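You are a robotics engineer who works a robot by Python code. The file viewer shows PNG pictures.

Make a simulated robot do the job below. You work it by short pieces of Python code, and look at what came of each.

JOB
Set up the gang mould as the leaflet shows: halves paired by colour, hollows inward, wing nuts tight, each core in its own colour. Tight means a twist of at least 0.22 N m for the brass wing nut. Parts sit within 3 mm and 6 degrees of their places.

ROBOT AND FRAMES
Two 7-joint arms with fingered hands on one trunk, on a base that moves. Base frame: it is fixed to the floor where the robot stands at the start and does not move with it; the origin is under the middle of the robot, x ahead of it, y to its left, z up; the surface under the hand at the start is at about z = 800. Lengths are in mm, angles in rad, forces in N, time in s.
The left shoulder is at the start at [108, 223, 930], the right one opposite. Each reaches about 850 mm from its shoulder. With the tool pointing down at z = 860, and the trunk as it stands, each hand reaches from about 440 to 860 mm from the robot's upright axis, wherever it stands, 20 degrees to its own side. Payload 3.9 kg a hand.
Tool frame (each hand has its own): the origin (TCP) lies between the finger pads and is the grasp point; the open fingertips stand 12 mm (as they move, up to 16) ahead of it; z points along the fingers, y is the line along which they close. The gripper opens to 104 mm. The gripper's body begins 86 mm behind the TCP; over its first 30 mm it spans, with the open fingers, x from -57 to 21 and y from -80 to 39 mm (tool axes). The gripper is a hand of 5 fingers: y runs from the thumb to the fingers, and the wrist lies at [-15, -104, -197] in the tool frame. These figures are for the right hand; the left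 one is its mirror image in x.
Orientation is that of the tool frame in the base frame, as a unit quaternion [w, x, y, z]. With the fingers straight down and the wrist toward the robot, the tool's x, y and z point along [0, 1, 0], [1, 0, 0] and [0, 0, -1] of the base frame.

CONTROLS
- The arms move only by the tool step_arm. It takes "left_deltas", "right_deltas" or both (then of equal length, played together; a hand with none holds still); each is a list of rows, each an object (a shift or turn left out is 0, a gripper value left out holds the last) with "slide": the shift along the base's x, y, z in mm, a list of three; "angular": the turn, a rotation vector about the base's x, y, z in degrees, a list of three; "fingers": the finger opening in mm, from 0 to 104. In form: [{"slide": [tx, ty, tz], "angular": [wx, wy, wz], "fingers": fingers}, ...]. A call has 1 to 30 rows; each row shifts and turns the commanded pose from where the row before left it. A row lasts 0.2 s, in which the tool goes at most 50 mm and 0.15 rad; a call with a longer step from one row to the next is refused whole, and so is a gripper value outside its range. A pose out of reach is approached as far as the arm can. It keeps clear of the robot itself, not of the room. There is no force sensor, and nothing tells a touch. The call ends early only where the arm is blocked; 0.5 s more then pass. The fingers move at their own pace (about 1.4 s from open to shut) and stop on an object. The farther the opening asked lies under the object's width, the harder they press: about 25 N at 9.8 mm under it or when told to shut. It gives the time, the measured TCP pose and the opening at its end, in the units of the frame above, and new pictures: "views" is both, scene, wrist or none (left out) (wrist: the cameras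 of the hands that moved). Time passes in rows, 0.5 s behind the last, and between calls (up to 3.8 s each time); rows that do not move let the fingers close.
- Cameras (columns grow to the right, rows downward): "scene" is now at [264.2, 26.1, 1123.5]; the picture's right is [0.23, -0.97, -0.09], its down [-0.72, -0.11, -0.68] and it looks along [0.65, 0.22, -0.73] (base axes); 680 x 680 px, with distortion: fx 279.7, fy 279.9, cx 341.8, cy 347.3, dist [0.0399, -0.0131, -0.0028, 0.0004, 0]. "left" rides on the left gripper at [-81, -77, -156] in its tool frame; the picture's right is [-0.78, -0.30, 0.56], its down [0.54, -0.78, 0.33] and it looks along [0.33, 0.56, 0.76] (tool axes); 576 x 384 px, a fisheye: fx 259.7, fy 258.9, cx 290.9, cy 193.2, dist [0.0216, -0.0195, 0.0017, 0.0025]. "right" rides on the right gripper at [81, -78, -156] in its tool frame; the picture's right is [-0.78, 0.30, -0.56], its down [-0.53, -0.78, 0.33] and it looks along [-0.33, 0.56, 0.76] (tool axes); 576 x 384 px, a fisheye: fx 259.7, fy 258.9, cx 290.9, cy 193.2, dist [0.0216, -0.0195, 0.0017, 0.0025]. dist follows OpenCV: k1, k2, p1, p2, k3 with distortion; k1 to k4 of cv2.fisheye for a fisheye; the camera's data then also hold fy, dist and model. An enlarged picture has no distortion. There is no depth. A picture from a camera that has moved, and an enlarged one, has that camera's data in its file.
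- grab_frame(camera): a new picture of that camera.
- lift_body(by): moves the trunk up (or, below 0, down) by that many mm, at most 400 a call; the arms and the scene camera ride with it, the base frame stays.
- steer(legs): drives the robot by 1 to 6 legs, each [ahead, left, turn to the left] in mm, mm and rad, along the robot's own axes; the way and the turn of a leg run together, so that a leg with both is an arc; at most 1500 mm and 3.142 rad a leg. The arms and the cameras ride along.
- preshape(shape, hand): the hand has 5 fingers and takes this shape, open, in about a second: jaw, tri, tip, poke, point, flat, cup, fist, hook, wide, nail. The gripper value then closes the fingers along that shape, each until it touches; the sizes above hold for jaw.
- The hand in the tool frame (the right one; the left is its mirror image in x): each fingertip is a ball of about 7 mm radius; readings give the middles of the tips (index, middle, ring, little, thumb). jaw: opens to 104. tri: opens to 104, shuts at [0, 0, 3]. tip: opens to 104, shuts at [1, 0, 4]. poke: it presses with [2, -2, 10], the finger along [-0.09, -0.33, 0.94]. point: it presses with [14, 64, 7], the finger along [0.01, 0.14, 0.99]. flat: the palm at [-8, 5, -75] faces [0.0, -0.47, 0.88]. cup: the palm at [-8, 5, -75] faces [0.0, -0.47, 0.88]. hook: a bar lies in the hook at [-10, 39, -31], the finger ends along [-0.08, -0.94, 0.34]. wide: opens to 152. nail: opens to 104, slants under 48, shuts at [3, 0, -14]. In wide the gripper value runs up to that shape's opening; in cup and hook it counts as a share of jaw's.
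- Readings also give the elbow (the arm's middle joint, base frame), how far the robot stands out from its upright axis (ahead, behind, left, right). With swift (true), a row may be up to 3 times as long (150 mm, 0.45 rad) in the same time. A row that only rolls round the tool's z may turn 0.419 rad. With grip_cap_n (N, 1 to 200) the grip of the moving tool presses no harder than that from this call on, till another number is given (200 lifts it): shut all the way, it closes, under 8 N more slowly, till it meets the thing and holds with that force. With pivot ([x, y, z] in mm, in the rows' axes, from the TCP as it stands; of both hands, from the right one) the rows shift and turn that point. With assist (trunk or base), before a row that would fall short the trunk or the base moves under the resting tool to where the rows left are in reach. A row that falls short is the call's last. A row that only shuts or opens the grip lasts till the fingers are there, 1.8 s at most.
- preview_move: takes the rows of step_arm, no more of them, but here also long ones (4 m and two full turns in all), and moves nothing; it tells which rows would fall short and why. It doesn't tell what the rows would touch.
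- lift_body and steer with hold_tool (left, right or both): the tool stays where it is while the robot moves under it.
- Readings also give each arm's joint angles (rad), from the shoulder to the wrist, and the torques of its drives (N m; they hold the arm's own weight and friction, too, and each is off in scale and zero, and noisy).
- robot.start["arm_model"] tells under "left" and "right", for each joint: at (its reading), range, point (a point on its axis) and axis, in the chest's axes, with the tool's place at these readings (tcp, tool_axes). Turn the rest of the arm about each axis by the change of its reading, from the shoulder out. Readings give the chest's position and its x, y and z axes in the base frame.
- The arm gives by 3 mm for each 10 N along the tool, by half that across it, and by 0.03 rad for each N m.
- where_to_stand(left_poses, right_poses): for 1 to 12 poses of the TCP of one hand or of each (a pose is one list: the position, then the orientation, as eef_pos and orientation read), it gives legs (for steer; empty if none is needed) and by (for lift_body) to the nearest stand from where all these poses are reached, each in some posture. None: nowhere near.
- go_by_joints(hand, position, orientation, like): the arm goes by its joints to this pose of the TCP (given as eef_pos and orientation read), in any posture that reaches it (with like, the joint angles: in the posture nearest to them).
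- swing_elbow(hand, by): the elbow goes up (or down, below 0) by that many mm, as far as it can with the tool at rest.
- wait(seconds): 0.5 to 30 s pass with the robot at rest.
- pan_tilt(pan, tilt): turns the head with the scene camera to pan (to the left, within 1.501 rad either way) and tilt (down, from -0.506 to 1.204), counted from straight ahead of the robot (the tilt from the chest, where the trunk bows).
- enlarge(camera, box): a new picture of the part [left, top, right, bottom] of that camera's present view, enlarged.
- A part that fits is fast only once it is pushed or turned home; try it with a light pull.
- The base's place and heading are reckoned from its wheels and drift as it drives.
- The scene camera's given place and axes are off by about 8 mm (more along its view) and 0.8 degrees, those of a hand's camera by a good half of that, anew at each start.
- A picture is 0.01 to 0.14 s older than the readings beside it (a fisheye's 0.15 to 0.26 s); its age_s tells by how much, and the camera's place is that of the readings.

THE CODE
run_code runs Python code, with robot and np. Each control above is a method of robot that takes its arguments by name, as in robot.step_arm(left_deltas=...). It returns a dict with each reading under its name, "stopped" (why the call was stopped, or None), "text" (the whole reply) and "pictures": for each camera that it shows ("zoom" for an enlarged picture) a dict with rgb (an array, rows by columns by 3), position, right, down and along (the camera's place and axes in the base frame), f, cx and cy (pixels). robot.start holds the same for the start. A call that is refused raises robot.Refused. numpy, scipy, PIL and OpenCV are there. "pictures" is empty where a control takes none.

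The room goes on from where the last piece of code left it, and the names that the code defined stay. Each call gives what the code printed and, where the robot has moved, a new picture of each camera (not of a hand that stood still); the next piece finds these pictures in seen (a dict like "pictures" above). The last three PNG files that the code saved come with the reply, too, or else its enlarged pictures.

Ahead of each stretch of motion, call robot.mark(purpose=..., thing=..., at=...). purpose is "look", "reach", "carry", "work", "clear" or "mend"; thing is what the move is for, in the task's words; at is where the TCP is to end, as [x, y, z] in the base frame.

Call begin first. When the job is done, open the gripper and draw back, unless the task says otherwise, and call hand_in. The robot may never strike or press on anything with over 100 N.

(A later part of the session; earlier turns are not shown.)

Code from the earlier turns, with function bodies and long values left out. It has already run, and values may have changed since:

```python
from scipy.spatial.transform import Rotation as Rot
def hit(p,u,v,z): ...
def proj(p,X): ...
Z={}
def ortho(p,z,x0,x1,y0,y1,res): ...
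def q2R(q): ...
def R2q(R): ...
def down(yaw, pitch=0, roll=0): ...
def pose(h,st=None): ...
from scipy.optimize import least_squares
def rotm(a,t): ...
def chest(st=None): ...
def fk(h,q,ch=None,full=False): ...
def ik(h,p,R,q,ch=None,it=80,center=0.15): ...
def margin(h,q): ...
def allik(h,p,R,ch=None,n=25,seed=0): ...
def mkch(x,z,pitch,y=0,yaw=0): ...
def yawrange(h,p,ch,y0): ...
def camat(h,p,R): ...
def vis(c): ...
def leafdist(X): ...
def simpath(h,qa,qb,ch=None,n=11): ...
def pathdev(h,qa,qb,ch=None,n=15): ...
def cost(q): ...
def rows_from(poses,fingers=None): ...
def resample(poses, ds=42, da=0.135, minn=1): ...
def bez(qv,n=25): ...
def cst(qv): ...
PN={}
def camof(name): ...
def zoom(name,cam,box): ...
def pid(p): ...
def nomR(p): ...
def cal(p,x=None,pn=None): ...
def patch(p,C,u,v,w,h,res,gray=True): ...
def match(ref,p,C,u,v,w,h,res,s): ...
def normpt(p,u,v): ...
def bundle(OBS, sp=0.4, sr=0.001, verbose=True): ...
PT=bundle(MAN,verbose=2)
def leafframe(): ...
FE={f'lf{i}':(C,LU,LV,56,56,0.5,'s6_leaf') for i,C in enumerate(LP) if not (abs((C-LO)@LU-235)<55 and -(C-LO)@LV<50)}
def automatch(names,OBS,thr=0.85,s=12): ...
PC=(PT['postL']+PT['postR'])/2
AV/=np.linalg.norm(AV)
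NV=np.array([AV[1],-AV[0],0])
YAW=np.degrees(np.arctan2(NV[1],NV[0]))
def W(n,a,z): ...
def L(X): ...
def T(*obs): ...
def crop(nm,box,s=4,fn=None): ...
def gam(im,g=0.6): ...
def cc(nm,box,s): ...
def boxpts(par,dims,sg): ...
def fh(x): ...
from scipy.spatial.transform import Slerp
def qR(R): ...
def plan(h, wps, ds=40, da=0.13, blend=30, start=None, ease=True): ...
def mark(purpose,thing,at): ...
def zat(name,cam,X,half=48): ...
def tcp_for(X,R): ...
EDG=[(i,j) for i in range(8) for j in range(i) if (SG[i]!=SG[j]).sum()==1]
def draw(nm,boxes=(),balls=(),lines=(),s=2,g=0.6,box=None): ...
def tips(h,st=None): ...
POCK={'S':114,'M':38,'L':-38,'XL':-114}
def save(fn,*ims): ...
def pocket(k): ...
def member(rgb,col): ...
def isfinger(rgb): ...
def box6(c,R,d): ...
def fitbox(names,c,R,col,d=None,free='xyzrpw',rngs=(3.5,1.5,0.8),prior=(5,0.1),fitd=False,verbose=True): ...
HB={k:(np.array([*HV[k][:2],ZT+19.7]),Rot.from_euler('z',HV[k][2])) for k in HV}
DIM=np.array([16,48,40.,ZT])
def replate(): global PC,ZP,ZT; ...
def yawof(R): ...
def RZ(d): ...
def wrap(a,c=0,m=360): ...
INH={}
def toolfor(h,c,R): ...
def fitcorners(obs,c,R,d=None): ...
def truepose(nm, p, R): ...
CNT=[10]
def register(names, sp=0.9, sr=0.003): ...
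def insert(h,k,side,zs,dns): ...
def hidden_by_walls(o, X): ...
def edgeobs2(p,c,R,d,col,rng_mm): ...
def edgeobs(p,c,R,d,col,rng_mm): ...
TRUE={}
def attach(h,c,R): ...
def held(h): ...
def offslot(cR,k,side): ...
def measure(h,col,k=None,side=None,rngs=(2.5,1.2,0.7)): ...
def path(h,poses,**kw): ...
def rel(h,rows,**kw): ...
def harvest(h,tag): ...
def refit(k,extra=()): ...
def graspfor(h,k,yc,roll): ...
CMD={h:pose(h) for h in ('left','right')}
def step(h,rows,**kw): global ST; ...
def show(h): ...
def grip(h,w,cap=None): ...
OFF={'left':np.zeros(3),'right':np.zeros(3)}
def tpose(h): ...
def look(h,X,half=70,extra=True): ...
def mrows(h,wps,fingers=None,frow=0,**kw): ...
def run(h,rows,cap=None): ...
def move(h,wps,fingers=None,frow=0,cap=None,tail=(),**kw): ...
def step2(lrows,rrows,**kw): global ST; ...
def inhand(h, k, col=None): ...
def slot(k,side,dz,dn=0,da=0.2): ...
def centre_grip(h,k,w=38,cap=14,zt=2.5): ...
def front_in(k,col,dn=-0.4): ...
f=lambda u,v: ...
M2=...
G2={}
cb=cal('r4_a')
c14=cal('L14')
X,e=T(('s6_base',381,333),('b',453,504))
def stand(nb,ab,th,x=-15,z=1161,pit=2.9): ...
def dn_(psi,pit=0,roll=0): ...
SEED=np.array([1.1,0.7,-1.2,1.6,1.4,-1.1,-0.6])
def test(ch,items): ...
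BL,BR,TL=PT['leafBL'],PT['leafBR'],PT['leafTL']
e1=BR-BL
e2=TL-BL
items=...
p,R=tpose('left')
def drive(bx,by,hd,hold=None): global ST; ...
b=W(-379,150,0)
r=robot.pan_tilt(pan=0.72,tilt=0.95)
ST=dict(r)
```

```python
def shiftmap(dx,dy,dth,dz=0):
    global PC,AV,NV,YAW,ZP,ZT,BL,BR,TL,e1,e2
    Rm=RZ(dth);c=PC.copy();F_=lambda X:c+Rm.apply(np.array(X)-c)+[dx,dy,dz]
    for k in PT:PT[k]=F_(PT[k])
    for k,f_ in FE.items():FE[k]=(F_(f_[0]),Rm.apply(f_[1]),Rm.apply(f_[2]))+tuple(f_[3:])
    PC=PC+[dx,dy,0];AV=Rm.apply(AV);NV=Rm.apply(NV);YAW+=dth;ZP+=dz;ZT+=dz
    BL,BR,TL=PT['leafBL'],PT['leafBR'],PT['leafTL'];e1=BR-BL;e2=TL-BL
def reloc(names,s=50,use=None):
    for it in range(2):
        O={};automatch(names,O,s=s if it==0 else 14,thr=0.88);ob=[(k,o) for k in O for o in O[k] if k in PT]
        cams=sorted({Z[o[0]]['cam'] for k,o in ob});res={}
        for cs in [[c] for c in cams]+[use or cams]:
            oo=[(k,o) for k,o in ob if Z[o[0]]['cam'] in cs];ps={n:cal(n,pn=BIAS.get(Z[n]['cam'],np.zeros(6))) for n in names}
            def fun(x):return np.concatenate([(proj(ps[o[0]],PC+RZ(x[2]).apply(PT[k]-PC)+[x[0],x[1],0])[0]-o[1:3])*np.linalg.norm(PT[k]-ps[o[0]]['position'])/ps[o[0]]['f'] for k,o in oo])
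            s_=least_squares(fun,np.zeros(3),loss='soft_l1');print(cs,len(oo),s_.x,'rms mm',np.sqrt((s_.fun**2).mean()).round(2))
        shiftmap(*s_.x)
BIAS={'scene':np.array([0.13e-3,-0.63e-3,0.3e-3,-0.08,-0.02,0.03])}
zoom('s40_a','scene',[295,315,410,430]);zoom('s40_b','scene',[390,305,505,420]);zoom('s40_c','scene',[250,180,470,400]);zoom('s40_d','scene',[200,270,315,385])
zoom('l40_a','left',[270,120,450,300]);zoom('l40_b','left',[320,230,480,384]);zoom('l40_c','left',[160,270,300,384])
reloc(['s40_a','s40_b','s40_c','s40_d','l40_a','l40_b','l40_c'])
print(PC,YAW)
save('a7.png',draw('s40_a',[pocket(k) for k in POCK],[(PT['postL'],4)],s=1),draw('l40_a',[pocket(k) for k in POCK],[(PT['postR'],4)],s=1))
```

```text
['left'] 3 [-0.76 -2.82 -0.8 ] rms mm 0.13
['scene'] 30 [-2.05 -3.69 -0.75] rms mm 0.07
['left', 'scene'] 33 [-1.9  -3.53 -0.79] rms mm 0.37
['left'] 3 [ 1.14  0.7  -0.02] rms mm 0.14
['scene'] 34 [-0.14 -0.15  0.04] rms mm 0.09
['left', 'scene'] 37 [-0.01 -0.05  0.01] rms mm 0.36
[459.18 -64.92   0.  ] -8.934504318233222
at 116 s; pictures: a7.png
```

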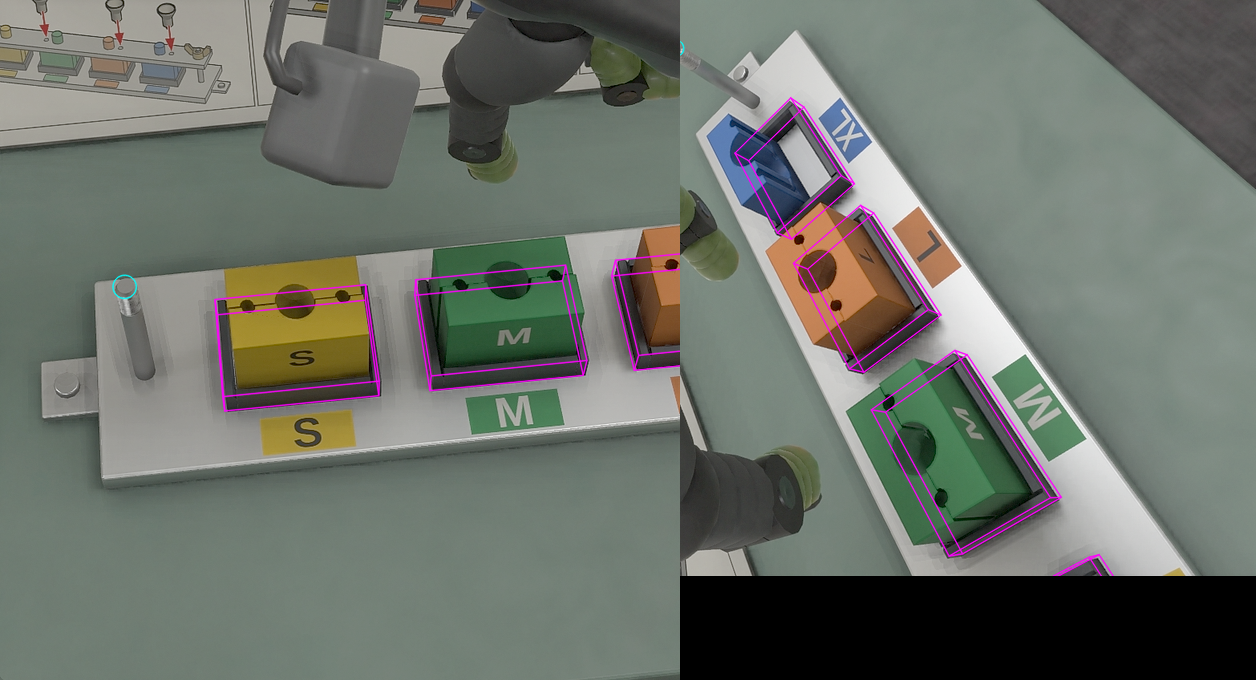

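```python
# hand model (right-hand tool frame): spheres x,y,z,r
def handmodel(h,w=62):
    t=w/2+7
    S=[[0,t,3,8],[3,t+6,-18,10],[6,t+8,-40,11],[10,28,-80,14],[0,-t,3,8],[0,-t-6,-20,11],[2,-t-8,-55,14],[5,-50,-95,20],
       [-10,22,-24,11],[-27,20,-29,11],[-44,16,-36,11],[-10,30,-80,14],[-28,28,-80,14],[-45,24,-85,14],[0,0,-110,24],[-35,0,-110,24],[-15,-45,-130,40],[-15,-72,-153,42],[-15,-104,-197,48],
       [88,-88,-170,30],[50,-90,-180,14]]
    S=np.array(S,float)
    if h=='left':S[:,0]*=-1
    return S
def boxd(P,lo,hi): return np.linalg.norm(np.maximum(0,np.maximum(np.array(lo)-P,P-np.array(hi))),axis=1)
def Lm(X): X=np.atleast_2d(X)-PC;return np.stack([X@NV,X@AV,X[:,2]],1)
OBST={'rack':([54,288,790],[377,348,842]),'fun':([226,296,840],[372,331,876]),'cores':([68,310,840],[202,330,859]),'moulds':([-17,-139,800],[17,139,851]),'postL':([-4,168,800],[4,176,872]),'postR':([-4,-176,800],[4,-168,872]),'wall':([462,-900,0],[600,900,2000]),'guss':([200,-70,800],[302,175,1000]),'table':([-130,-500,700],[470,455,800.6])}
def clear(h,p,R,w=62,skip=()):
    S=handmodel(h,w);X=p+R.apply(S[:,:3]);P=Lm(X);o={'leaf':(leafdist(X)-S[:,3]-3).min()}
    for k,(lo,hi) in OBST.items():
        if k not in skip:o[k]=(boxd(P,lo,hi)-S[:,3]).min()
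    return o
def simrows(h,ps,w=62,every=1,skip=()):
    q=np.array(ST[h+'_joint angles'])
    for i,(p,R) in enumerate(ps):
        q,e,a=ik(h,p,R,q,it=14,center=0.0);pts=fk(h,q,full=True)[2];seg=np.array([pts[3]+(pts[5]-pts[3])*t for t in np.linspace(0,1,12)])
        o=clear(h,p,R,w,skip);o['fore']=leafdist(seg).min()-48
        if i%every==0 or i==len(ps)-1:print(L(p).round(),'q',q,'m',round(margin(h,q),2),{k:round(v) for k,v in sorted(o.items(),key=lambda t:t[1])[:3]})
Rv=dn_(-100,-10,4)
wps=[(W(85,90,930),dn_(-100,-4,5)),(W(130,330,935),Rv),(W(340,335,930),Rv),(W(346,290,925),Rv),(W(346,221,895),dn_(-92,-6,2)),(W(346,221,836),dn_(-86,0,2))]
rows,ps=mrows('left',wps,blend=45)
simrows('left',ps)
print(robot.preview_move(left_deltas=rows)['text'])
```

```text
[  1.  13. 922.] q [ 0.97  1.2  -1.02  2.4   1.08 -1.1   0.31] m 0.12 {'moulds': 60, 'table': 111, 'postL': 119}
[ 15.  26. 924.] q [ 0.95  1.28 -1.01  2.38  1.15 -1.01  0.22] m 0.13 {'moulds': 61, 'postL': 108, 'table': 112}
[ 43.  51. 926.] q [ 0.92  1.43 -1.    2.33  1.33 -0.87 -0.  ] m 0.18 {'moulds': 69, 'postL': 95, 'leaf': 97}
[ 69.  79. 929.] q [ 0.89  1.56 -1.    2.27  1.56 -0.75 -0.28] m 0.25 {'leaf': 75, 'moulds': 82, 'guss': 82}
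[ 87. 112. 930.] q [ 0.86  1.7  -1.02  2.22  1.81 -0.67 -0.57] m 0.29 {'leaf': 61, 'guss': 64, 'moulds': 94}
[ 96. 149. 931.] q [ 0.86  1.83 -1.1   2.2   2.06 -0.61 -0.86] m 0.31 {'leaf': 53, 'guss': 55, 'moulds': 100}
[103. 186. 932.] q [ 0.92  1.93 -1.21  2.17  2.28 -0.62 -1.13] m 0.34 {'leaf': 47, 'guss': 48, 'rack': 97}
[110. 223. 933.] q [ 1.    2.01 -1.33  2.12  2.43 -0.69 -1.35] m 0.4 {'leaf': 42, 'guss': 49, 'cores': 75}
[117. 261. 934.] q [ 1.07  2.07 -1.43  2.05  2.53 -0.79 -1.51] m 0.33 {'leaf': 36, 'cores': 59, 'guss': 70}
[125. 298. 934.] q [ 1.12  2.12 -1.5   1.96  2.6  -0.9  -1.64] m 0.26 {'leaf': 33, 'cores': 58, 'rack': 75}
[149. 326. 934.] q [ 1.15  2.1  -1.53  1.82  2.64 -1.01 -1.72] m 0.22 {'leaf': 38, 'cores': 65, 'rack': 76}
[187. 331. 934.] q [ 1.15  2.   -1.5   1.66  2.64 -1.08 -1.73] m 0.22 {'leaf': 22, 'fun': 61, 'cores': 67}
[224. 332. 933.] q [ 1.15  1.9  -1.47  1.49  2.64 -1.15 -1.73] m 0.23 {'leaf': 19, 'fun': 52, 'cores': 72}
[262. 333. 932.] q [ 1.15  1.79 -1.43  1.3   2.62 -1.24 -1.74] m 0.24 {'leaf': 30, 'fun': 51, 'rack': 75}
[300. 334. 931.] q [ 1.16  1.66 -1.38  1.07  2.58 -1.35 -1.75] m 0.28 {'fun': 51, 'leaf': 56, 'rack': 74}
[337. 328. 929.] q [ 1.19  1.5  -1.32  0.81  2.5  -1.46 -1.77] m 0.36 {'fun': 47, 'wall': 51, 'rack': 71}
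[345. 292. 924.] q [ 1.21  1.44 -1.31  0.82  2.47 -1.42 -1.72] m 0.4 {'fun': 30, 'wall': 42, 'rack': 64}
[346. 256. 910.] q [ 1.21  1.43 -1.33  0.93  2.42 -1.27 -1.58] m 0.44 {'fun': 18, 'guss': 42, 'wall': 48}
[346. 226. 888.] q [ 1.2   1.4  -1.35  1.01  2.37 -1.13 -1.44] m 0.49 {'fun': 25, 'guss': 26, 'leaf': 38}
[346. 221. 851.] q [ 1.16  1.38 -1.4   1.05  2.31 -1.01 -1.35] m 0.55 {'leaf': 15, 'fun': 20, 'rack': 22}
[346. 221. 836.] q [ 1.15  1.36 -1.41  1.05  2.29 -0.96 -1.32] m 0.57 {'leaf': 10, 'rack': 16, 'fun': 19}
every row is in reach
left fingertips at the last pose, as now bent (base frame): [[833.0, 64.0, 832.0], [844.0, 102.0, 884.0], [860.0, 103.0, 891.0], [871.0, 103.0, 899.0], [839.0, 133.0, 833.0]]
at 116 s; pictures: scene
```

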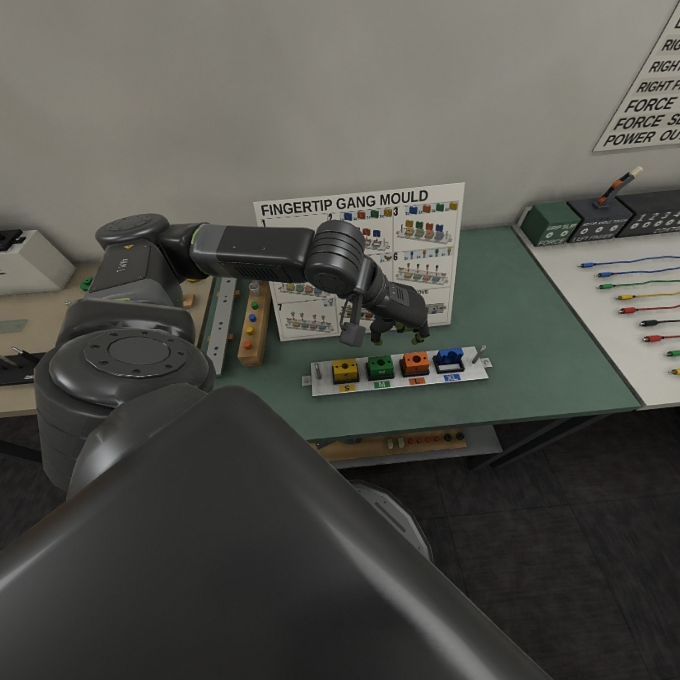

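```python
Rv=dn_(-98,-8,3)
wps=[(W(75,90,930),dn_(-98,-4,5)),(W(115,352,935),Rv),(W(338,356,930),Rv),(W(346,288,925),Rv)]
rows,ps=mrows('left',wps,blend=45,fingers=60)
print(min(min(clear('left',p,R).values()) for p,R in ps))
mark("reach","blue front half behind the leaflet",W(346,221,835))
run('left',rows)
zat('l41','left',W(346,221,820),55);zoom('l41_a','left',[220,190,420,384]);zoom('l41_b','left',[330,60,530,260])
```

```text
32.75193715333103
left t 120.2 L [346.82 287.87 925.6 ] read-cmd [ 0.79 -0.25  0.6 ] [0.02 0.31 0.16] w 58.7 [-0.2, 36.4, 4.3] [0.9, -37.9, 3.3] q [ 1.3   1.46 -1.39  0.88  2.43 -1.38 -1.63] chest [99.2, 156.2, 1161.4]
at 120 s; pictures: scene, left, 422_zoom.png, 423_zoom.png, 424_zoom.png
```

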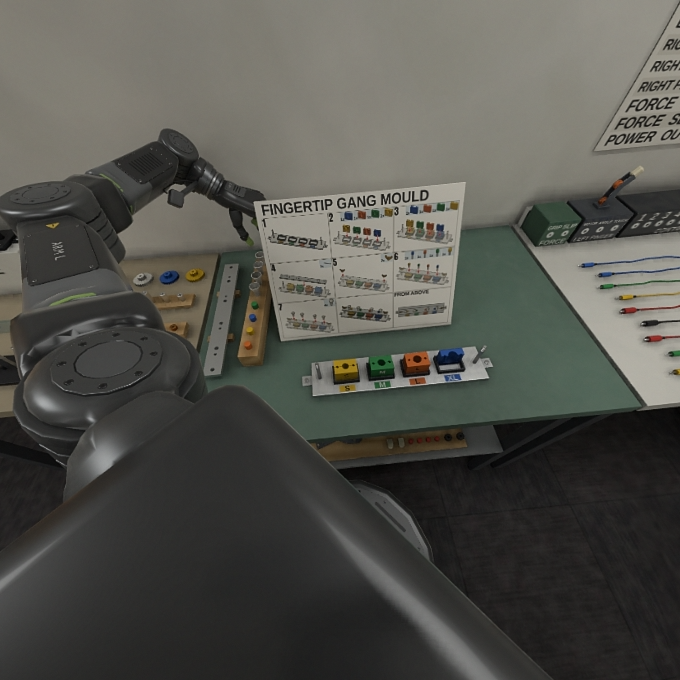

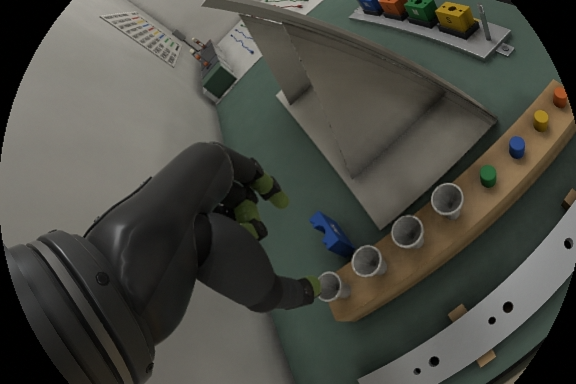

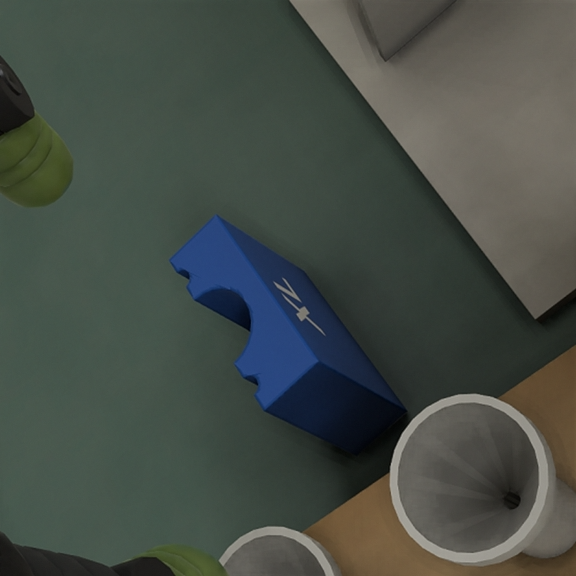

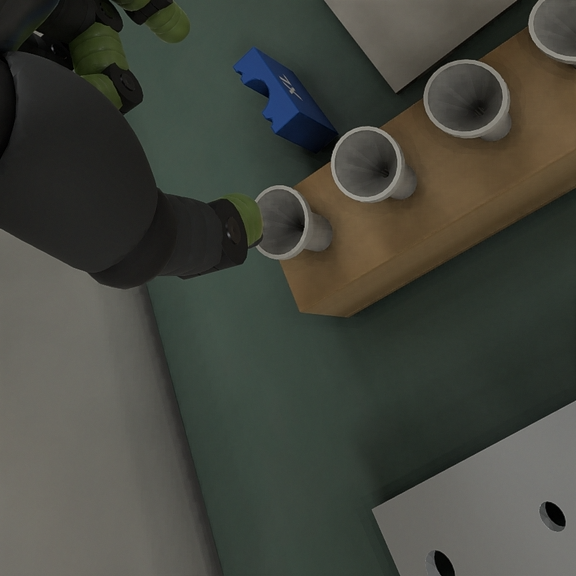

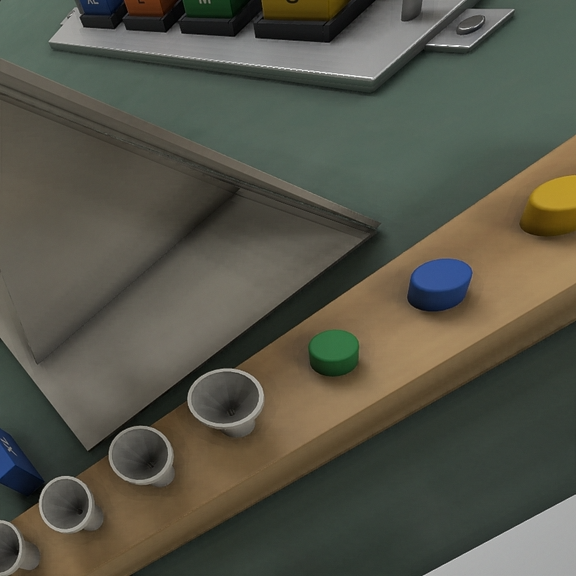

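```python
zoom('l41_c','left',[380,250,576,384]);zoom('s41_rack','scene',[190,245,305,385])
c0=W(346,221,ZT+20)
cR=fitcorners([('l41',218,214,(-1,-1,1)),('l41',169,262,(1,-1,1)),('l41',319,361,(-1,1,1)),('l41',266,411,(1,1,1)),('l41',406,411,(-1,1,-1)),('l41',351,454,(1,1,-1)),('l41',306,269,(-1,-1,-1))],c0,RZ(YAW))
cR=fitbox(['l41'],cR[0],RZ(yawof(cR[1])),'bl',free='xyzw',rngs=(2,1,0.7));HB['blF']=cR
c41=cal('l41')
print('stand corner',L(hit(c41,540,320,ZT+3)),'gusset',L(hit(c41,385,58,ZT+3)),'f3',L(hit(c41,472,478,875)),'f4',L(hit(cal('l41_a'),281,222,875)))
for psi_off,pit,roll in [(0,0,2),(0,0,-3),(0,-4,0),(-4,0,0)]:
    Rg=down(wrap(yawof(cR[1])+90,-100,180)+psi_off,pit,roll);g=tcp_for(cR[0]+[0,0,12],Rg);print(psi_off,pit,roll,{k:round(v) for k,v in sorted(clear('left',g,Rg).items(),key=lambda t:t[1])[:4]})
```

```text
corners rms 1.62 L [351.35 234.08 817.01] [-0.42 -0.05  3.61]
  fit bl n [82] med px 0.16 L [350.65 235.73 819.73] rpy [0.   0.   4.21] 
stand corner [304.13 263.02 803.6 ] gusset [294.56 179.06 803.6 ] f3 [318.44 313.47 875.  ] f4 [357.69 312.03 875.  ]
0 0 2 {'rack': 4, 'fun': 5, 'table': 23, 'leaf': 24}
0 0 -3 {'rack': 4, 'fun': 5, 'table': 23, 'leaf': 29}
0 -4 0 {'rack': 1, 'fun': 1, 'table': 20, 'guss': 38}
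-4 0 0 {'rack': 4, 'fun': 5, 'table': 23, 'leaf': 34}
at 120 s; pictures: 426_zoom.png, 427_zoom.png
```

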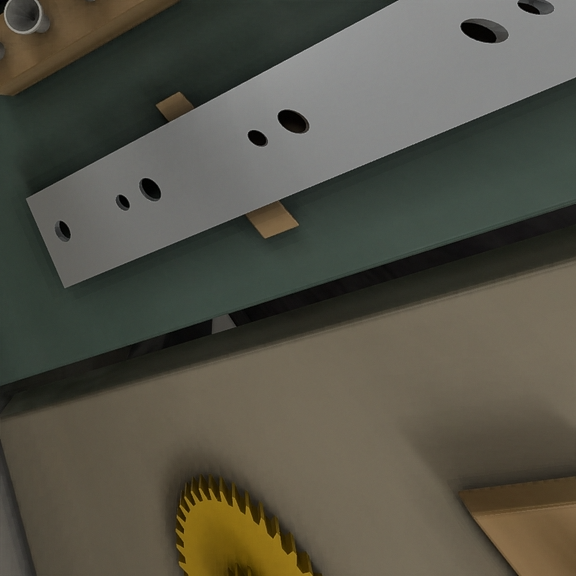

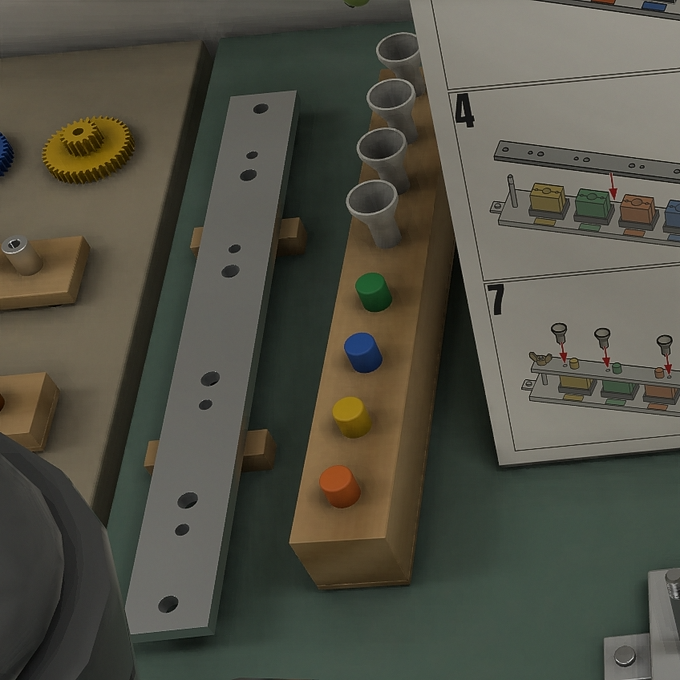

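```python
c,R=HB['blF'];Rg=down(wrap(yawof(R)+90,-100,180)-1,3,0);g=tcp_for(c+[0,0,12.5],Rg)-AV*1.0
rows,ps=mrows('left',[(g+[0,0,68]+AV*2,Slerp([0,1],Rot.concatenate([tpose('left')[1],Rg]))(0.6)),(g+[0,0,20],Rg)],fingers=56,ds=24,blend=20)
for p_,R_ in ps+[(g,Rg)]:print(L(p_).round(),{k:round(v) for k,v in sorted(clear('left',p_,R_,56).items(),key=lambda t:t[1])[:3]})
mark("reach","blue front half behind the leaflet",g)
run('left',rows)
inhand('left','blF');zat('s42','scene',W(300,290,930),57)
```

```text
[346. 288. 925.] {'fun': 33, 'wall': 44, 'leaf': 66}
[347. 279. 921.] {'fun': 30, 'wall': 45, 'guss': 63}
[349. 260. 913.] {'fun': 23, 'wall': 47, 'guss': 47}
[350. 243. 903.] {'fun': 21, 'guss': 37, 'leaf': 44}
[351. 236. 884.] {'fun': 18, 'leaf': 27, 'rack': 35}
[351. 235. 863.] {'fun': 12, 'leaf': 18, 'rack': 19}
[351. 235. 855.] {'fun': 11, 'rack': 14, 'leaf': 15}
[351. 235. 835.] {'rack': 10, 'fun': 11, 'leaf': 18}
left t 121.7 L [351.53 233.44 855.1 ] read-cmd [ 0.69 -1.25 -0.13] [-0.22  0.4  -0.23] w 55.6 [0.2, 35.3, 3.1] [-0.7, -35.8, 2.8] q [ 1.24  1.35 -1.43  1.    2.22 -1.1  -1.28] chest [99.2, 156.0, 1161.4] 
  fit bl n [56] med px 0.06 L [351.19 236.55 818.4 ] rpy [ 0.23 -0.08  4.11] 
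  top-8 in tool [-0.02 -1.94 24.82]
at 122 s; pictures: scene, left, 431_zoom.png, 433_zoom.png
```

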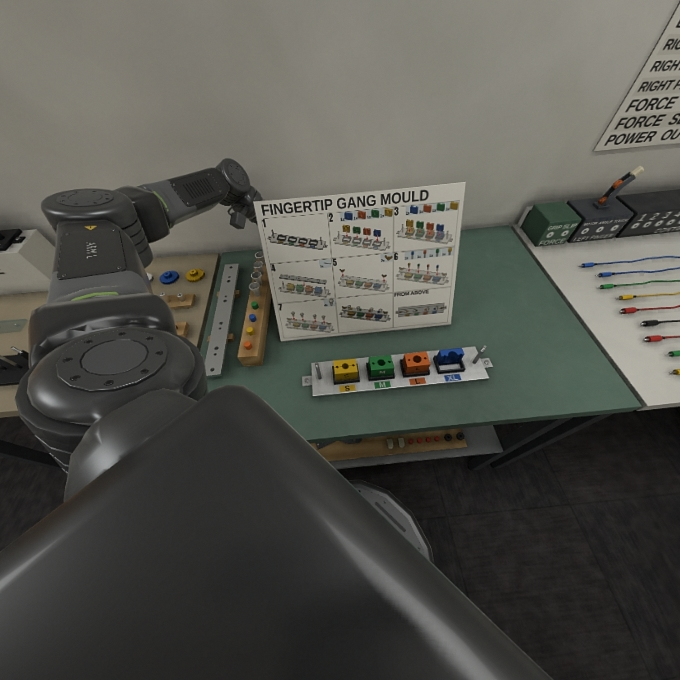

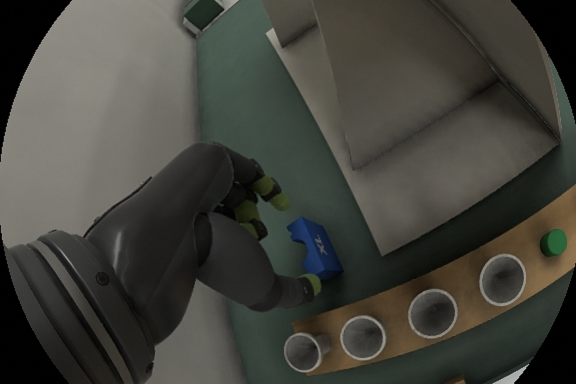

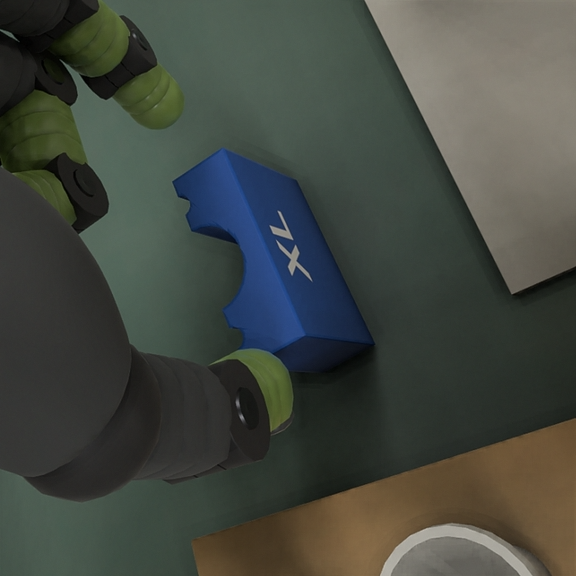

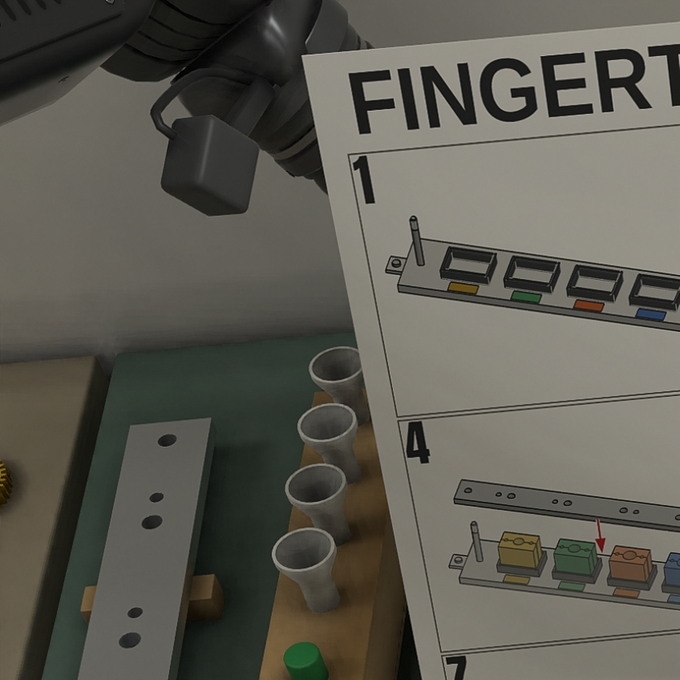

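```python
zoom('l42_a','left',[270,260,470,384]);zoom('l42_b','left',[400,200,576,360])
rel('left',[(-0.2,1.6,-6),(0,0.2,-9),(0,0,-6)])
grip('left',38,cap=14)
inhand('left','blF')
```

```text
left t 122.7 L [350.8  234.85 834.8 ] read-cmd [ 0.11 -1.56  0.57] [0.23 0.25 0.23] w 55.6 [0.2, 35.3, 3.1] [-0.7, -35.8, 2.8] q [ 1.19  1.34 -1.44  0.98  2.25 -1.06 -1.31] chest [99.2, 155.9, 1161.4] 
left t 124.0 L [350.87 235.06 835.  ] read-cmd [ 0.21 -1.36  0.77] [0.23 0.25 0.23] w 42.7 [-0.8, 27.5, 4.0] [0.8, -29.9, 2.7] q [ 1.19  1.34 -1.44  0.98  2.25 -1.06 -1.31] chest [99.3, 155.9, 1161.4] 
  fit bl n [49] med px 0.09 L [355.49 231.52 811.67] rpy [2.68 0.93 5.47] 
  top-8 in tool [ 4.45  4.43 11.08]
at 124 s; pictures: scene, left, 435_zoom.png, 436_zoom.png, 440_zoom.png
```

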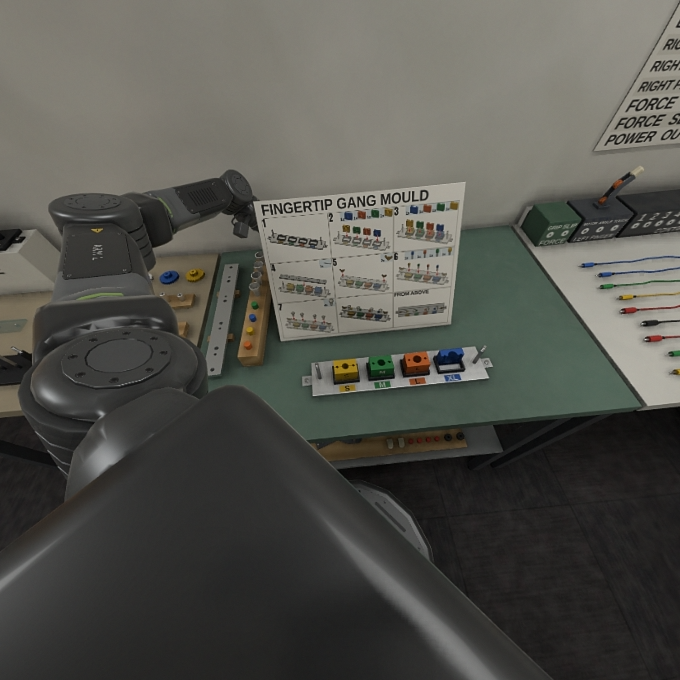

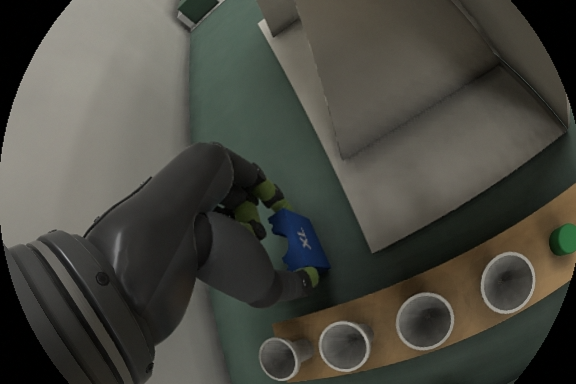

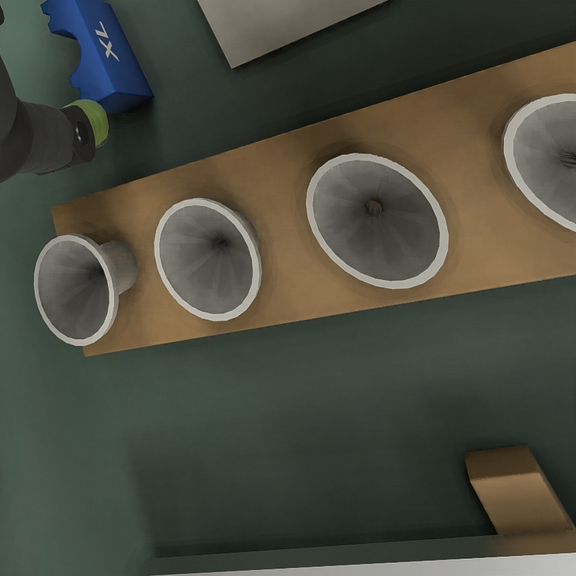

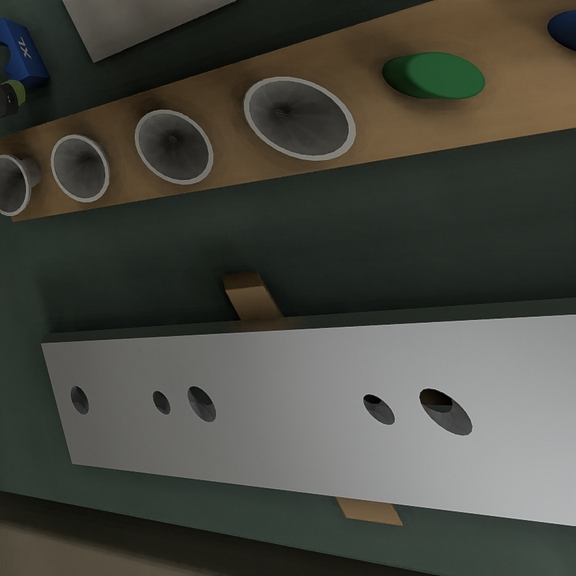

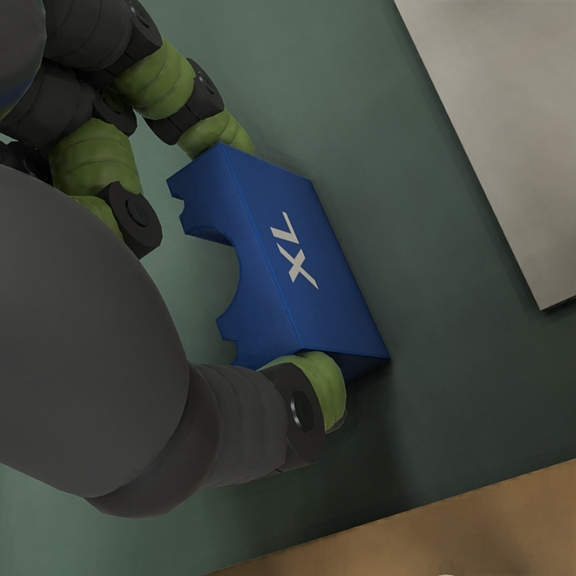

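```python
nm=f'l{CNT[0]}'
cR=fitcorners([(nm,218,141,(-1,-1,1)),(nm,165,181,(1,-1,1)),(nm,312,180,(-1,-1,-1)),(nm,390,359,(-1,1,-1)),(nm,301,350,(-1,1,1))],*HB['blF'])
cR=fitbox([nm],np.array([*cR[0][:2],cR[0][2]]),HB['blF'][1],'bl',rngs=(1,0.7),prior=(0.7,0.01))
p,Rt=pose('left');INH['left']=(Rt.inv().apply(cR[0]-p),Rt.inv()*cR[1]);print(Rt.inv().apply(cR[0]+[0,0,12]-p))
pt,Rt=toolfor('left',*slot('XL','F',17,-6));p,R=tpose('left');Rv=dn_(-98,-8,3)
wps=[(p+[0,0,30],R),(W(351,238,925),dn_(-96,-6,2)),(W(345,356,932),Rv),(W(115,352,935),Rv),(W(70,120,930),dn_(-96,-2,3)),(W(0,-40,912),Rt),(pt-NV*14+[0,0,42],Rt),(pt-NV*10+[0,0,12],Rt)]
rows,ps=mrows('left',wps,blend=30)
rows+=rows_from([ps[-1],(pt-NV*3+[0,0,3],Rt),(pt,Rt)])
def partclear(h,p,R,d=DIM):
    V=box6(p+R.apply(INH[h][0]),R*INH[h][1],d);V=np.vstack([V]+[(V[i]*t+V[j]*(1-t))[None] for i,j in EDG for t in (.25,.5,.75)]);P=Lm(V)
    return {'P'+k:boxd(P,*b).min() for k,b in OBST.items()}|{'Pleaf':leafdist(V).min()}
q=np.array(ST['left_joint angles'])
for p_,R_ in ps:
    o=clear('left',p_,R_,48)|partclear('left',p_,R_);print(L(p_).round(),{k:round(v) for k,v in sorted(o.items(),key=lambda t:t[1])[:3]})
print(len(rows),robot.preview_move(left_deltas=rows[:30])['text'])
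```

```text
corners rms 0.75 L [351.94 236.44 820.07] [0.15 0.97 4.01]
  fit bl n [44] med px 0.09 L [351.6  236.36 820.06] rpy [ 0.32 -0.19  4.39] 
[ 0.82 -1.09  3.  ]
[350. 236. 834.] {'Ptable': 0, 'rack': 10, 'fun': 13}
[350. 236. 854.] {'fun': 13, 'rack': 15, 'leaf': 17}
[351. 237. 890.] {'fun': 22, 'Prack': 30, 'leaf': 33}
[351. 245. 918.] {'Pfun': 32, 'fun': 34, 'guss': 41}
[349. 281. 928.] {'Pfun': 13, 'fun': 37, 'wall': 43}
[347. 321. 930.] {'Pfun': 17, 'fun': 43, 'wall': 44}
[330. 353. 932.] {'Pfun': 24, 'fun': 49, 'Prack': 54}
[291. 355. 933.] {'Pfun': 25, 'fun': 50, 'Prack': 55}
[252. 354. 933.] {'Pfun': 26, 'leaf': 50, 'fun': 51}
[212. 354. 934.] {'Pfun': 27, 'Pcores': 43, 'leaf': 45}
[173. 353. 934.] {'Pcores': 43, 'Pfun': 52, 'leaf': 52}
[134. 351. 935.] {'Pcores': 43, 'Prack': 56, 'Pleaf': 65}
[109. 323. 934.] {'Pcores': 38, 'Prack': 53, 'leaf': 56}
[102. 284. 934.] {'Pcores': 36, 'leaf': 47, 'Pleaf': 52}
[ 94. 246. 933.] {'Pleaf': 52, 'leaf': 53, 'Pcores': 56}
[ 87. 207. 932.] {'Pleaf': 58, 'leaf': 59, 'guss': 63}
[ 79. 169. 931.] {'Pleaf': 64, 'leaf': 65, 'guss': 69}
[ 71. 130. 930.] {'Pmoulds': 65, 'PpostL': 69, 'leaf': 71}
[ 58.  93. 927.] {'Pmoulds': 54, 'PpostL': 75, 'moulds': 75}
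[ 43.  57. 923.] {'Pmoulds': 41, 'moulds': 65, 'Ptable': 86}
[ 27.  22. 919.] {'Pmoulds': 32, 'moulds': 57, 'Ptable': 82}
[ 11. -14. 915.] {'Pmoulds': 29, 'moulds': 52, 'Ptable': 79}
[ -4. -50. 911.] {'Pmoulds': 25, 'moulds': 47, 'Ptable': 75}
[-18. -87. 907.] {'Pmoulds': 21, 'moulds': 44, 'postR': 53}
[ -27. -115.  890.] {'Pmoulds': 4, 'postR': 27, 'moulds': 29}
[ -25. -115.  875.] {'Pmoulds': 0, 'moulds': 14, 'postR': 23}
27 every row is in reach
left fingertips at the last pose, as now bent (base frame): [[422.0, -204.0, 857.0], [437.0, -178.0, 915.0], [453.0, -178.0, 922.0], [464.0, -179.0, 928.0], [432.0, -148.0, 861.0]]
at 124 s; pictures: scene
```

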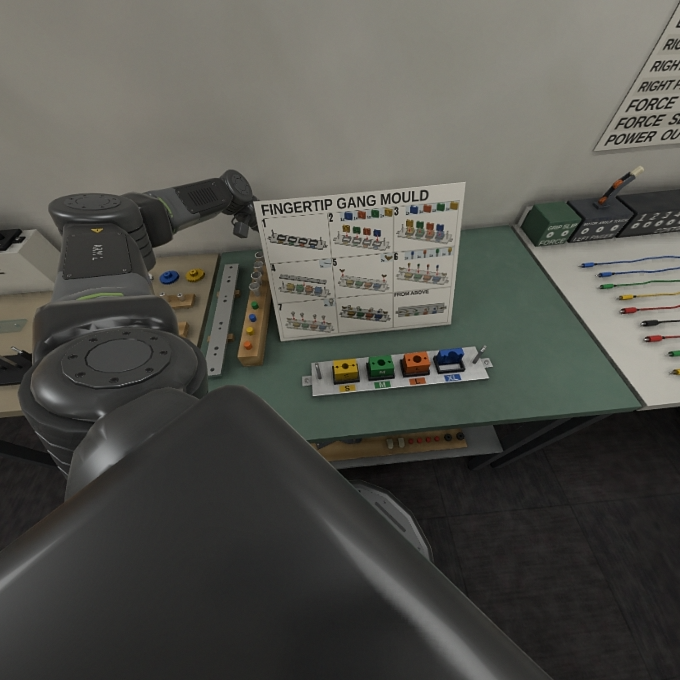

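```python
wps=[(p+[0,0,30],R),(W(351,238,938),dn_(-97,-7,2)),(W(345,356,942),Rv),(W(115,352,935),Rv),(W(70,120,930),dn_(-96,-2,3)),(W(0,-40,912),Rt),(pt-NV*14+[0,0,42],Rt),(pt-NV*10+[0,0,12],Rt)]
rows,ps=mrows('left',wps,blend=30)
rows+=rows_from([ps[-1],(pt-NV*3+[0,0,3],Rt),(pt,Rt)])
print(min(clear('left',p_,R_,48)['leaf'] for p_,R_ in ps))
mark("carry","blue front half",toolfor('left',*slot('XL','F',0))[0])
run('left',rows)
cR=measure('left','bl','XL','F',rngs=(3,1.5,1,0.7))
```

```text
16.48289287499611
left t 130.4 L [ -13.18 -116.95  863.6 ] read-cmd [ 1.46 -2.25  1.06] [ 0.21  0.24 -0.07] w 41.3 [-0.4, 28.1, 3.9] [1.7, -30.1, 3.5] q [ 0.97  0.7  -1.08  1.97  0.95 -1.22  0.35] chest [100.2, 153.5, 1162.0] 
  reg scene pts 8 edges 130 corr [ 0.26 -0.77  0.58 -0.1  -0.02 -0.01] med 0.14
  reg left pts 4 edges 146 corr [ 6.43  0.31 -3.59  1.99 -0.28 -0.79] med 0.14
  true-read [-2.67  0.3  -0.25] true-cmd [-1.2  -1.95  0.8 ]
  fit bl n [56, 45] med px 0.58 L [ -12.2  -116.16  847.78] rpy [ 0.4   1.21 -0.73] 
  off slot [-4.   -2.36 17.18] rot [ 0.41  1.21 -0.74]
at 130 s; pictures: scene, left, m40.png
```

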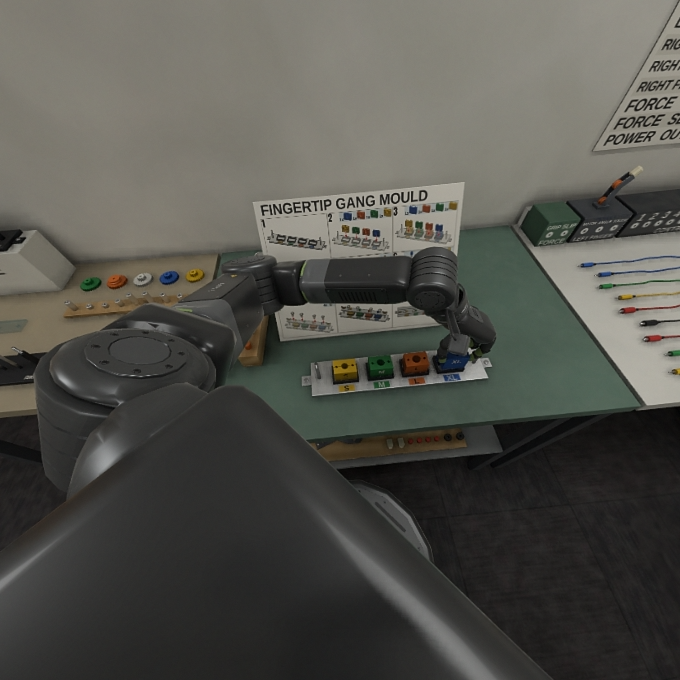

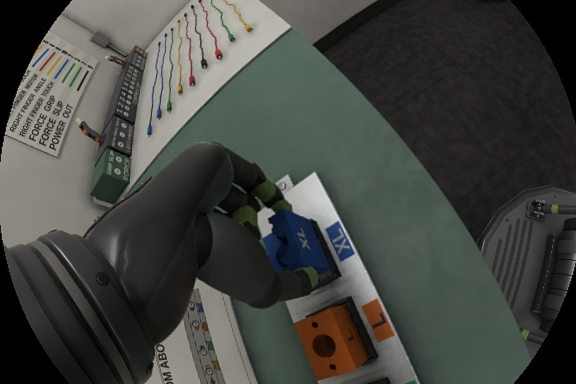

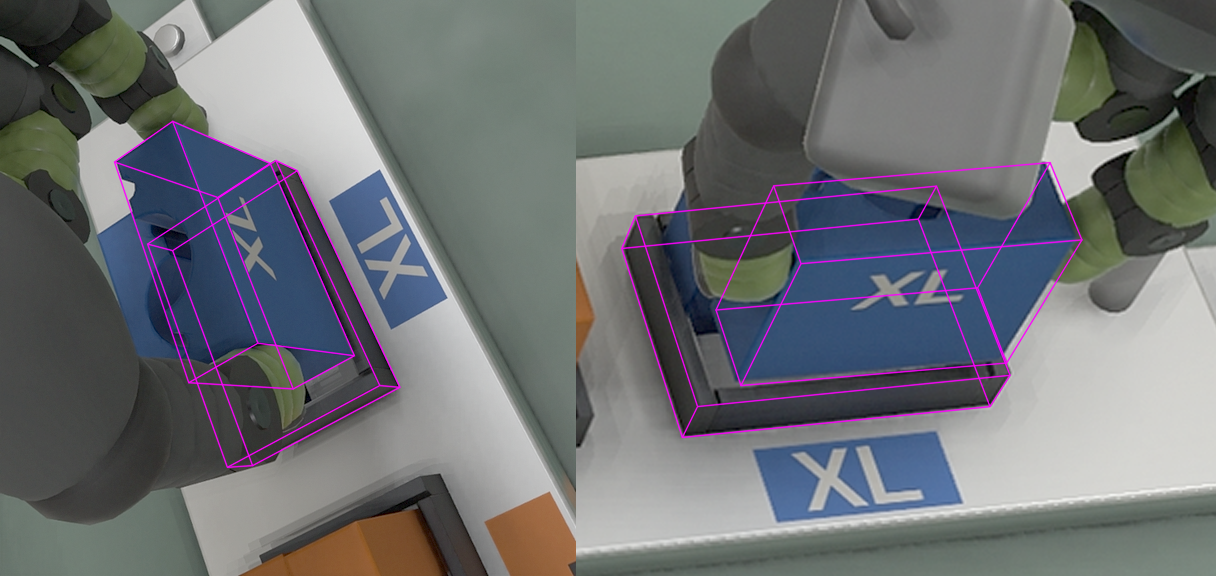

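```python
REG={}
def register(names,sp=0.9,sr=0.003,verbose=True):
    O={};automatch(names,O,s=16)
    for pd in {pid(Z[n]) for n in names}:
        ob=[(k,o) for k in O for o in O[k] if pid(Z[o[0]])==pd and k in PT]
        ns=[n for n in names if pid(Z[n])==pd];sc=np.array([sr]*3+[sp]*3)*(0.4 if pd[0]=='scene' else 1)
        def mk(ob,ed,ns,sc):
            def fun(x):
                ps={n:cal(n,pn=x*sc) for n in ns};r=[(proj(ps[o[0]],PT[k])[0]-o[1:3])/0.8 for k,o in ob]
                r+=[((proj(ps[n],X)-u)*nn_).sum(1)/2.0 for n,X,u,nn_ in ed]
                return np.r_[np.concatenate(r) if r else [],x]
            return fun
        x=np.zeros(6);ed=[]
        for it,rg_ in enumerate((0,2.0,1.0)):
            if it>0:
                ed=[]
                for n in ns:
                    if 'dist' in Z[n]:continue
                    for k in POCK:
                        c_=W(0,POCK[k],ZP+5.95);e=edgeobs(cal(n,pn=x*sc),c_,RZ(YAW),[40.8,56.95,11.9],'dark',rg_)
                        if len(e)>3: ed.append((n,c_+RZ(YAW).apply(np.array([o[0] for o in e])*[20.4,28.47,5.95]),np.array([o[1] for o in e]),np.array([o[2] for o in e])))
            fun=mk(ob,ed,ns,sc);s=least_squares(fun,x,loss='cauchy',f_scale=2.5 if it==0 else 1.5);x=s.x
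        PN[pd]=x*sc;REG[pd]=(fun,sc)
        if verbose:print('  reg',pd[0],'pts',len(ob),'edges',sum(len(e[1]) for e in ed),'corr',PN[pd]*[1e3,1e3,1e3,1,1,1],'med',np.median(np.abs(s.fun)).round(2))
def jointfit(N,c,R,col,rngs=(1.5,0.8)):
    pd=pid(Z[N[0]]);rf,sc=REG[pd];c0,R0=c,R
    for rg_ in rngs:
        E=[edgeobs(cal(n),c,R,DIM[:3],col,rg_) for n in N];A=[(n,np.array([o[0] for o in e]),np.array([o[1] for o in e]),np.array([o[2] for o in e])) for n,e in zip(N,E) if len(e)>3]
        def fun(x):
            cc_,RR=c+x[:3],Rot.from_rotvec(x[3:6]/30)*R
            r=[((proj(cal(n,pn=x[6:]*sc) if n==N[0] else cal(n),cc_+RR.apply(l*DIM[:3]/2))-u)*nn_).sum(1)/0.7 for n,l,u,nn_ in A]
            return np.r_[np.concatenate(r),rf(x[6:]),(cc_-c0)/2,(RR*R0.inv()).as_rotvec()/0.03]
        s=least_squares(fun,np.r_[np.zeros(6),PN[pd]/sc],loss='cauchy',f_scale=2);c,R=c+s.x[:3],Rot.from_rotvec(s.x[3:6]/30)*R;PN[pd]=s.x[6:]*sc
    print('  joint',[len(e) for e in E],np.median(np.abs(s.fun[:sum(len(a[1]) for a in A)])).round(2)*0.7,'corr',PN[pd]*[1e3,1e3,1e3,1,1,1]);return c,R
t=CNT[0];register([f'l{t}_x{i}' for i in range(4)]+[f'l{t}',f's{t}',f's{t}_x'])
N=[f'l{t}',f's{t}']
for n in N: offslot(fitbox([n],*cR,'bl',rngs=(1.5,0.8),prior=(1,0.02)),'XL','F')
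cR=jointfit(N,*cR,'bl');offslot(cR,'XL','F')
TRUE['left']=(ST['time_s'],truepose(N[0],*pose('left')));attach('left',*cR);OFF['left']=TRUE['left'][1][0]-CMD['left'][0]
B_=[box6(*cR,DIM),pocket('XL')];save('a8.png',draw(N[0],B_,s=1),draw(N[1],B_,s=2,box=(180,200,500,488)))
```

```text
reg scene pts 8 edges 130 corr [ 0.24 -0.76  0.57 -0.1  -0.02 -0.  ] med 0.13
  reg left pts 4 edges 143 corr [ 6.03  0.46 -3.76  2.   -0.26 -0.64] med 0.14
  fit bl n [56] med px 0.07 L [ -11.87 -116.49  846.79] rpy [ 0.77  1.33 -0.81] 
  off slot [-3.67 -2.69 16.19] rot [ 0.78  1.33 -0.82]
  fit bl n [43] med px 0.16 L [ -11.24 -115.83  847.18] rpy [ 1.23  1.13 -0.62] 
  off slot [-3.04 -2.03 16.58] rot [ 1.24  1.13 -0.63]
  joint [56, 44] 0.238 corr [ 13.22   4.65 -10.17   0.59   1.84  -1.11]
  off slot [-3.17 -2.14 16.49] rot [ 0.53  1.71 -0.79]
at 130 s; pictures: a8.png
```

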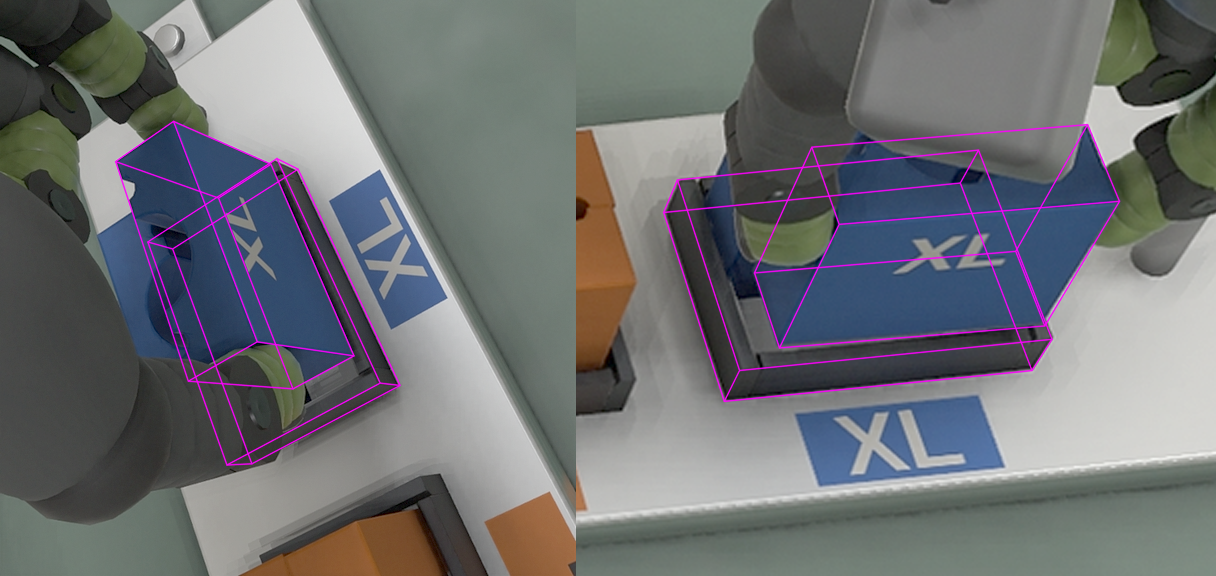

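```python
cR=front_in('XL','bl',dn=0.0)
```

```text
left t 132.3 L [ -11.7  -113.48  853.6 ] read-cmd [ 0.46 -0.84  0.66] [ 0.15 -0.06  0.13] w 41.4 [-0.4, 28.1, 3.9] [1.7, -30.1, 3.5] q [ 0.95  0.71 -1.09  1.99  0.88 -1.21  0.38] chest [100.1, 153.4, 1161.9] 
  reg left pts 4 edges 141 corr [ 2.89 -1.5  -0.73  0.11  0.81 -1.72] med 0.13
  reg scene pts 9 edges 126 corr [ 0.06 -0.81  0.57 -0.13 -0.01 -0.03] med 0.17
  true-read [-0.15  1.05  1.26] true-cmd [0.31 0.2  1.92]
  fit bl n [33, 9] med px 0.09 L [  -8.77 -113.54  839.34] rpy [ 0.44 -0.82  0.26] 
  off slot [-0.57  0.26  8.74] rot [ 0.44 -0.82  0.26]
left t 133.1 L [  -9.9 -114.   844.6] read-cmd [ 1.84 -1.44  0.8 ] [ 0.04 -0.04  0.01] w 41.0 [-0.4, 28.1, 3.9] [1.7, -30.1, 3.5] q [ 0.93  0.71 -1.1   1.98  0.87 -1.19  0.37] chest [100.1, 153.8, 1162.0] 
  reg left pts 4 edges 121 corr [ 0.49  0.53 -0.28  0.57  0.32 -1.03] med 0.1
  reg scene pts 10 edges 134 corr [ 0.22 -0.86  0.76 -0.13 -0.02 -0.05] med 0.15
  true-read [-0.6   1.03  0.34] true-cmd [ 1.24 -0.4   1.15]
  fit bl n [33, 8] med px 0.17 L [  -9.62 -113.26  831.8 ] rpy [ 1.82 -1.92  0.68] 
  off slot [-1.42  0.54  1.2 ] rot [ 1.83 -1.91  0.71]
at 133 s; pictures: scene, left, m41.png, m42.png
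```

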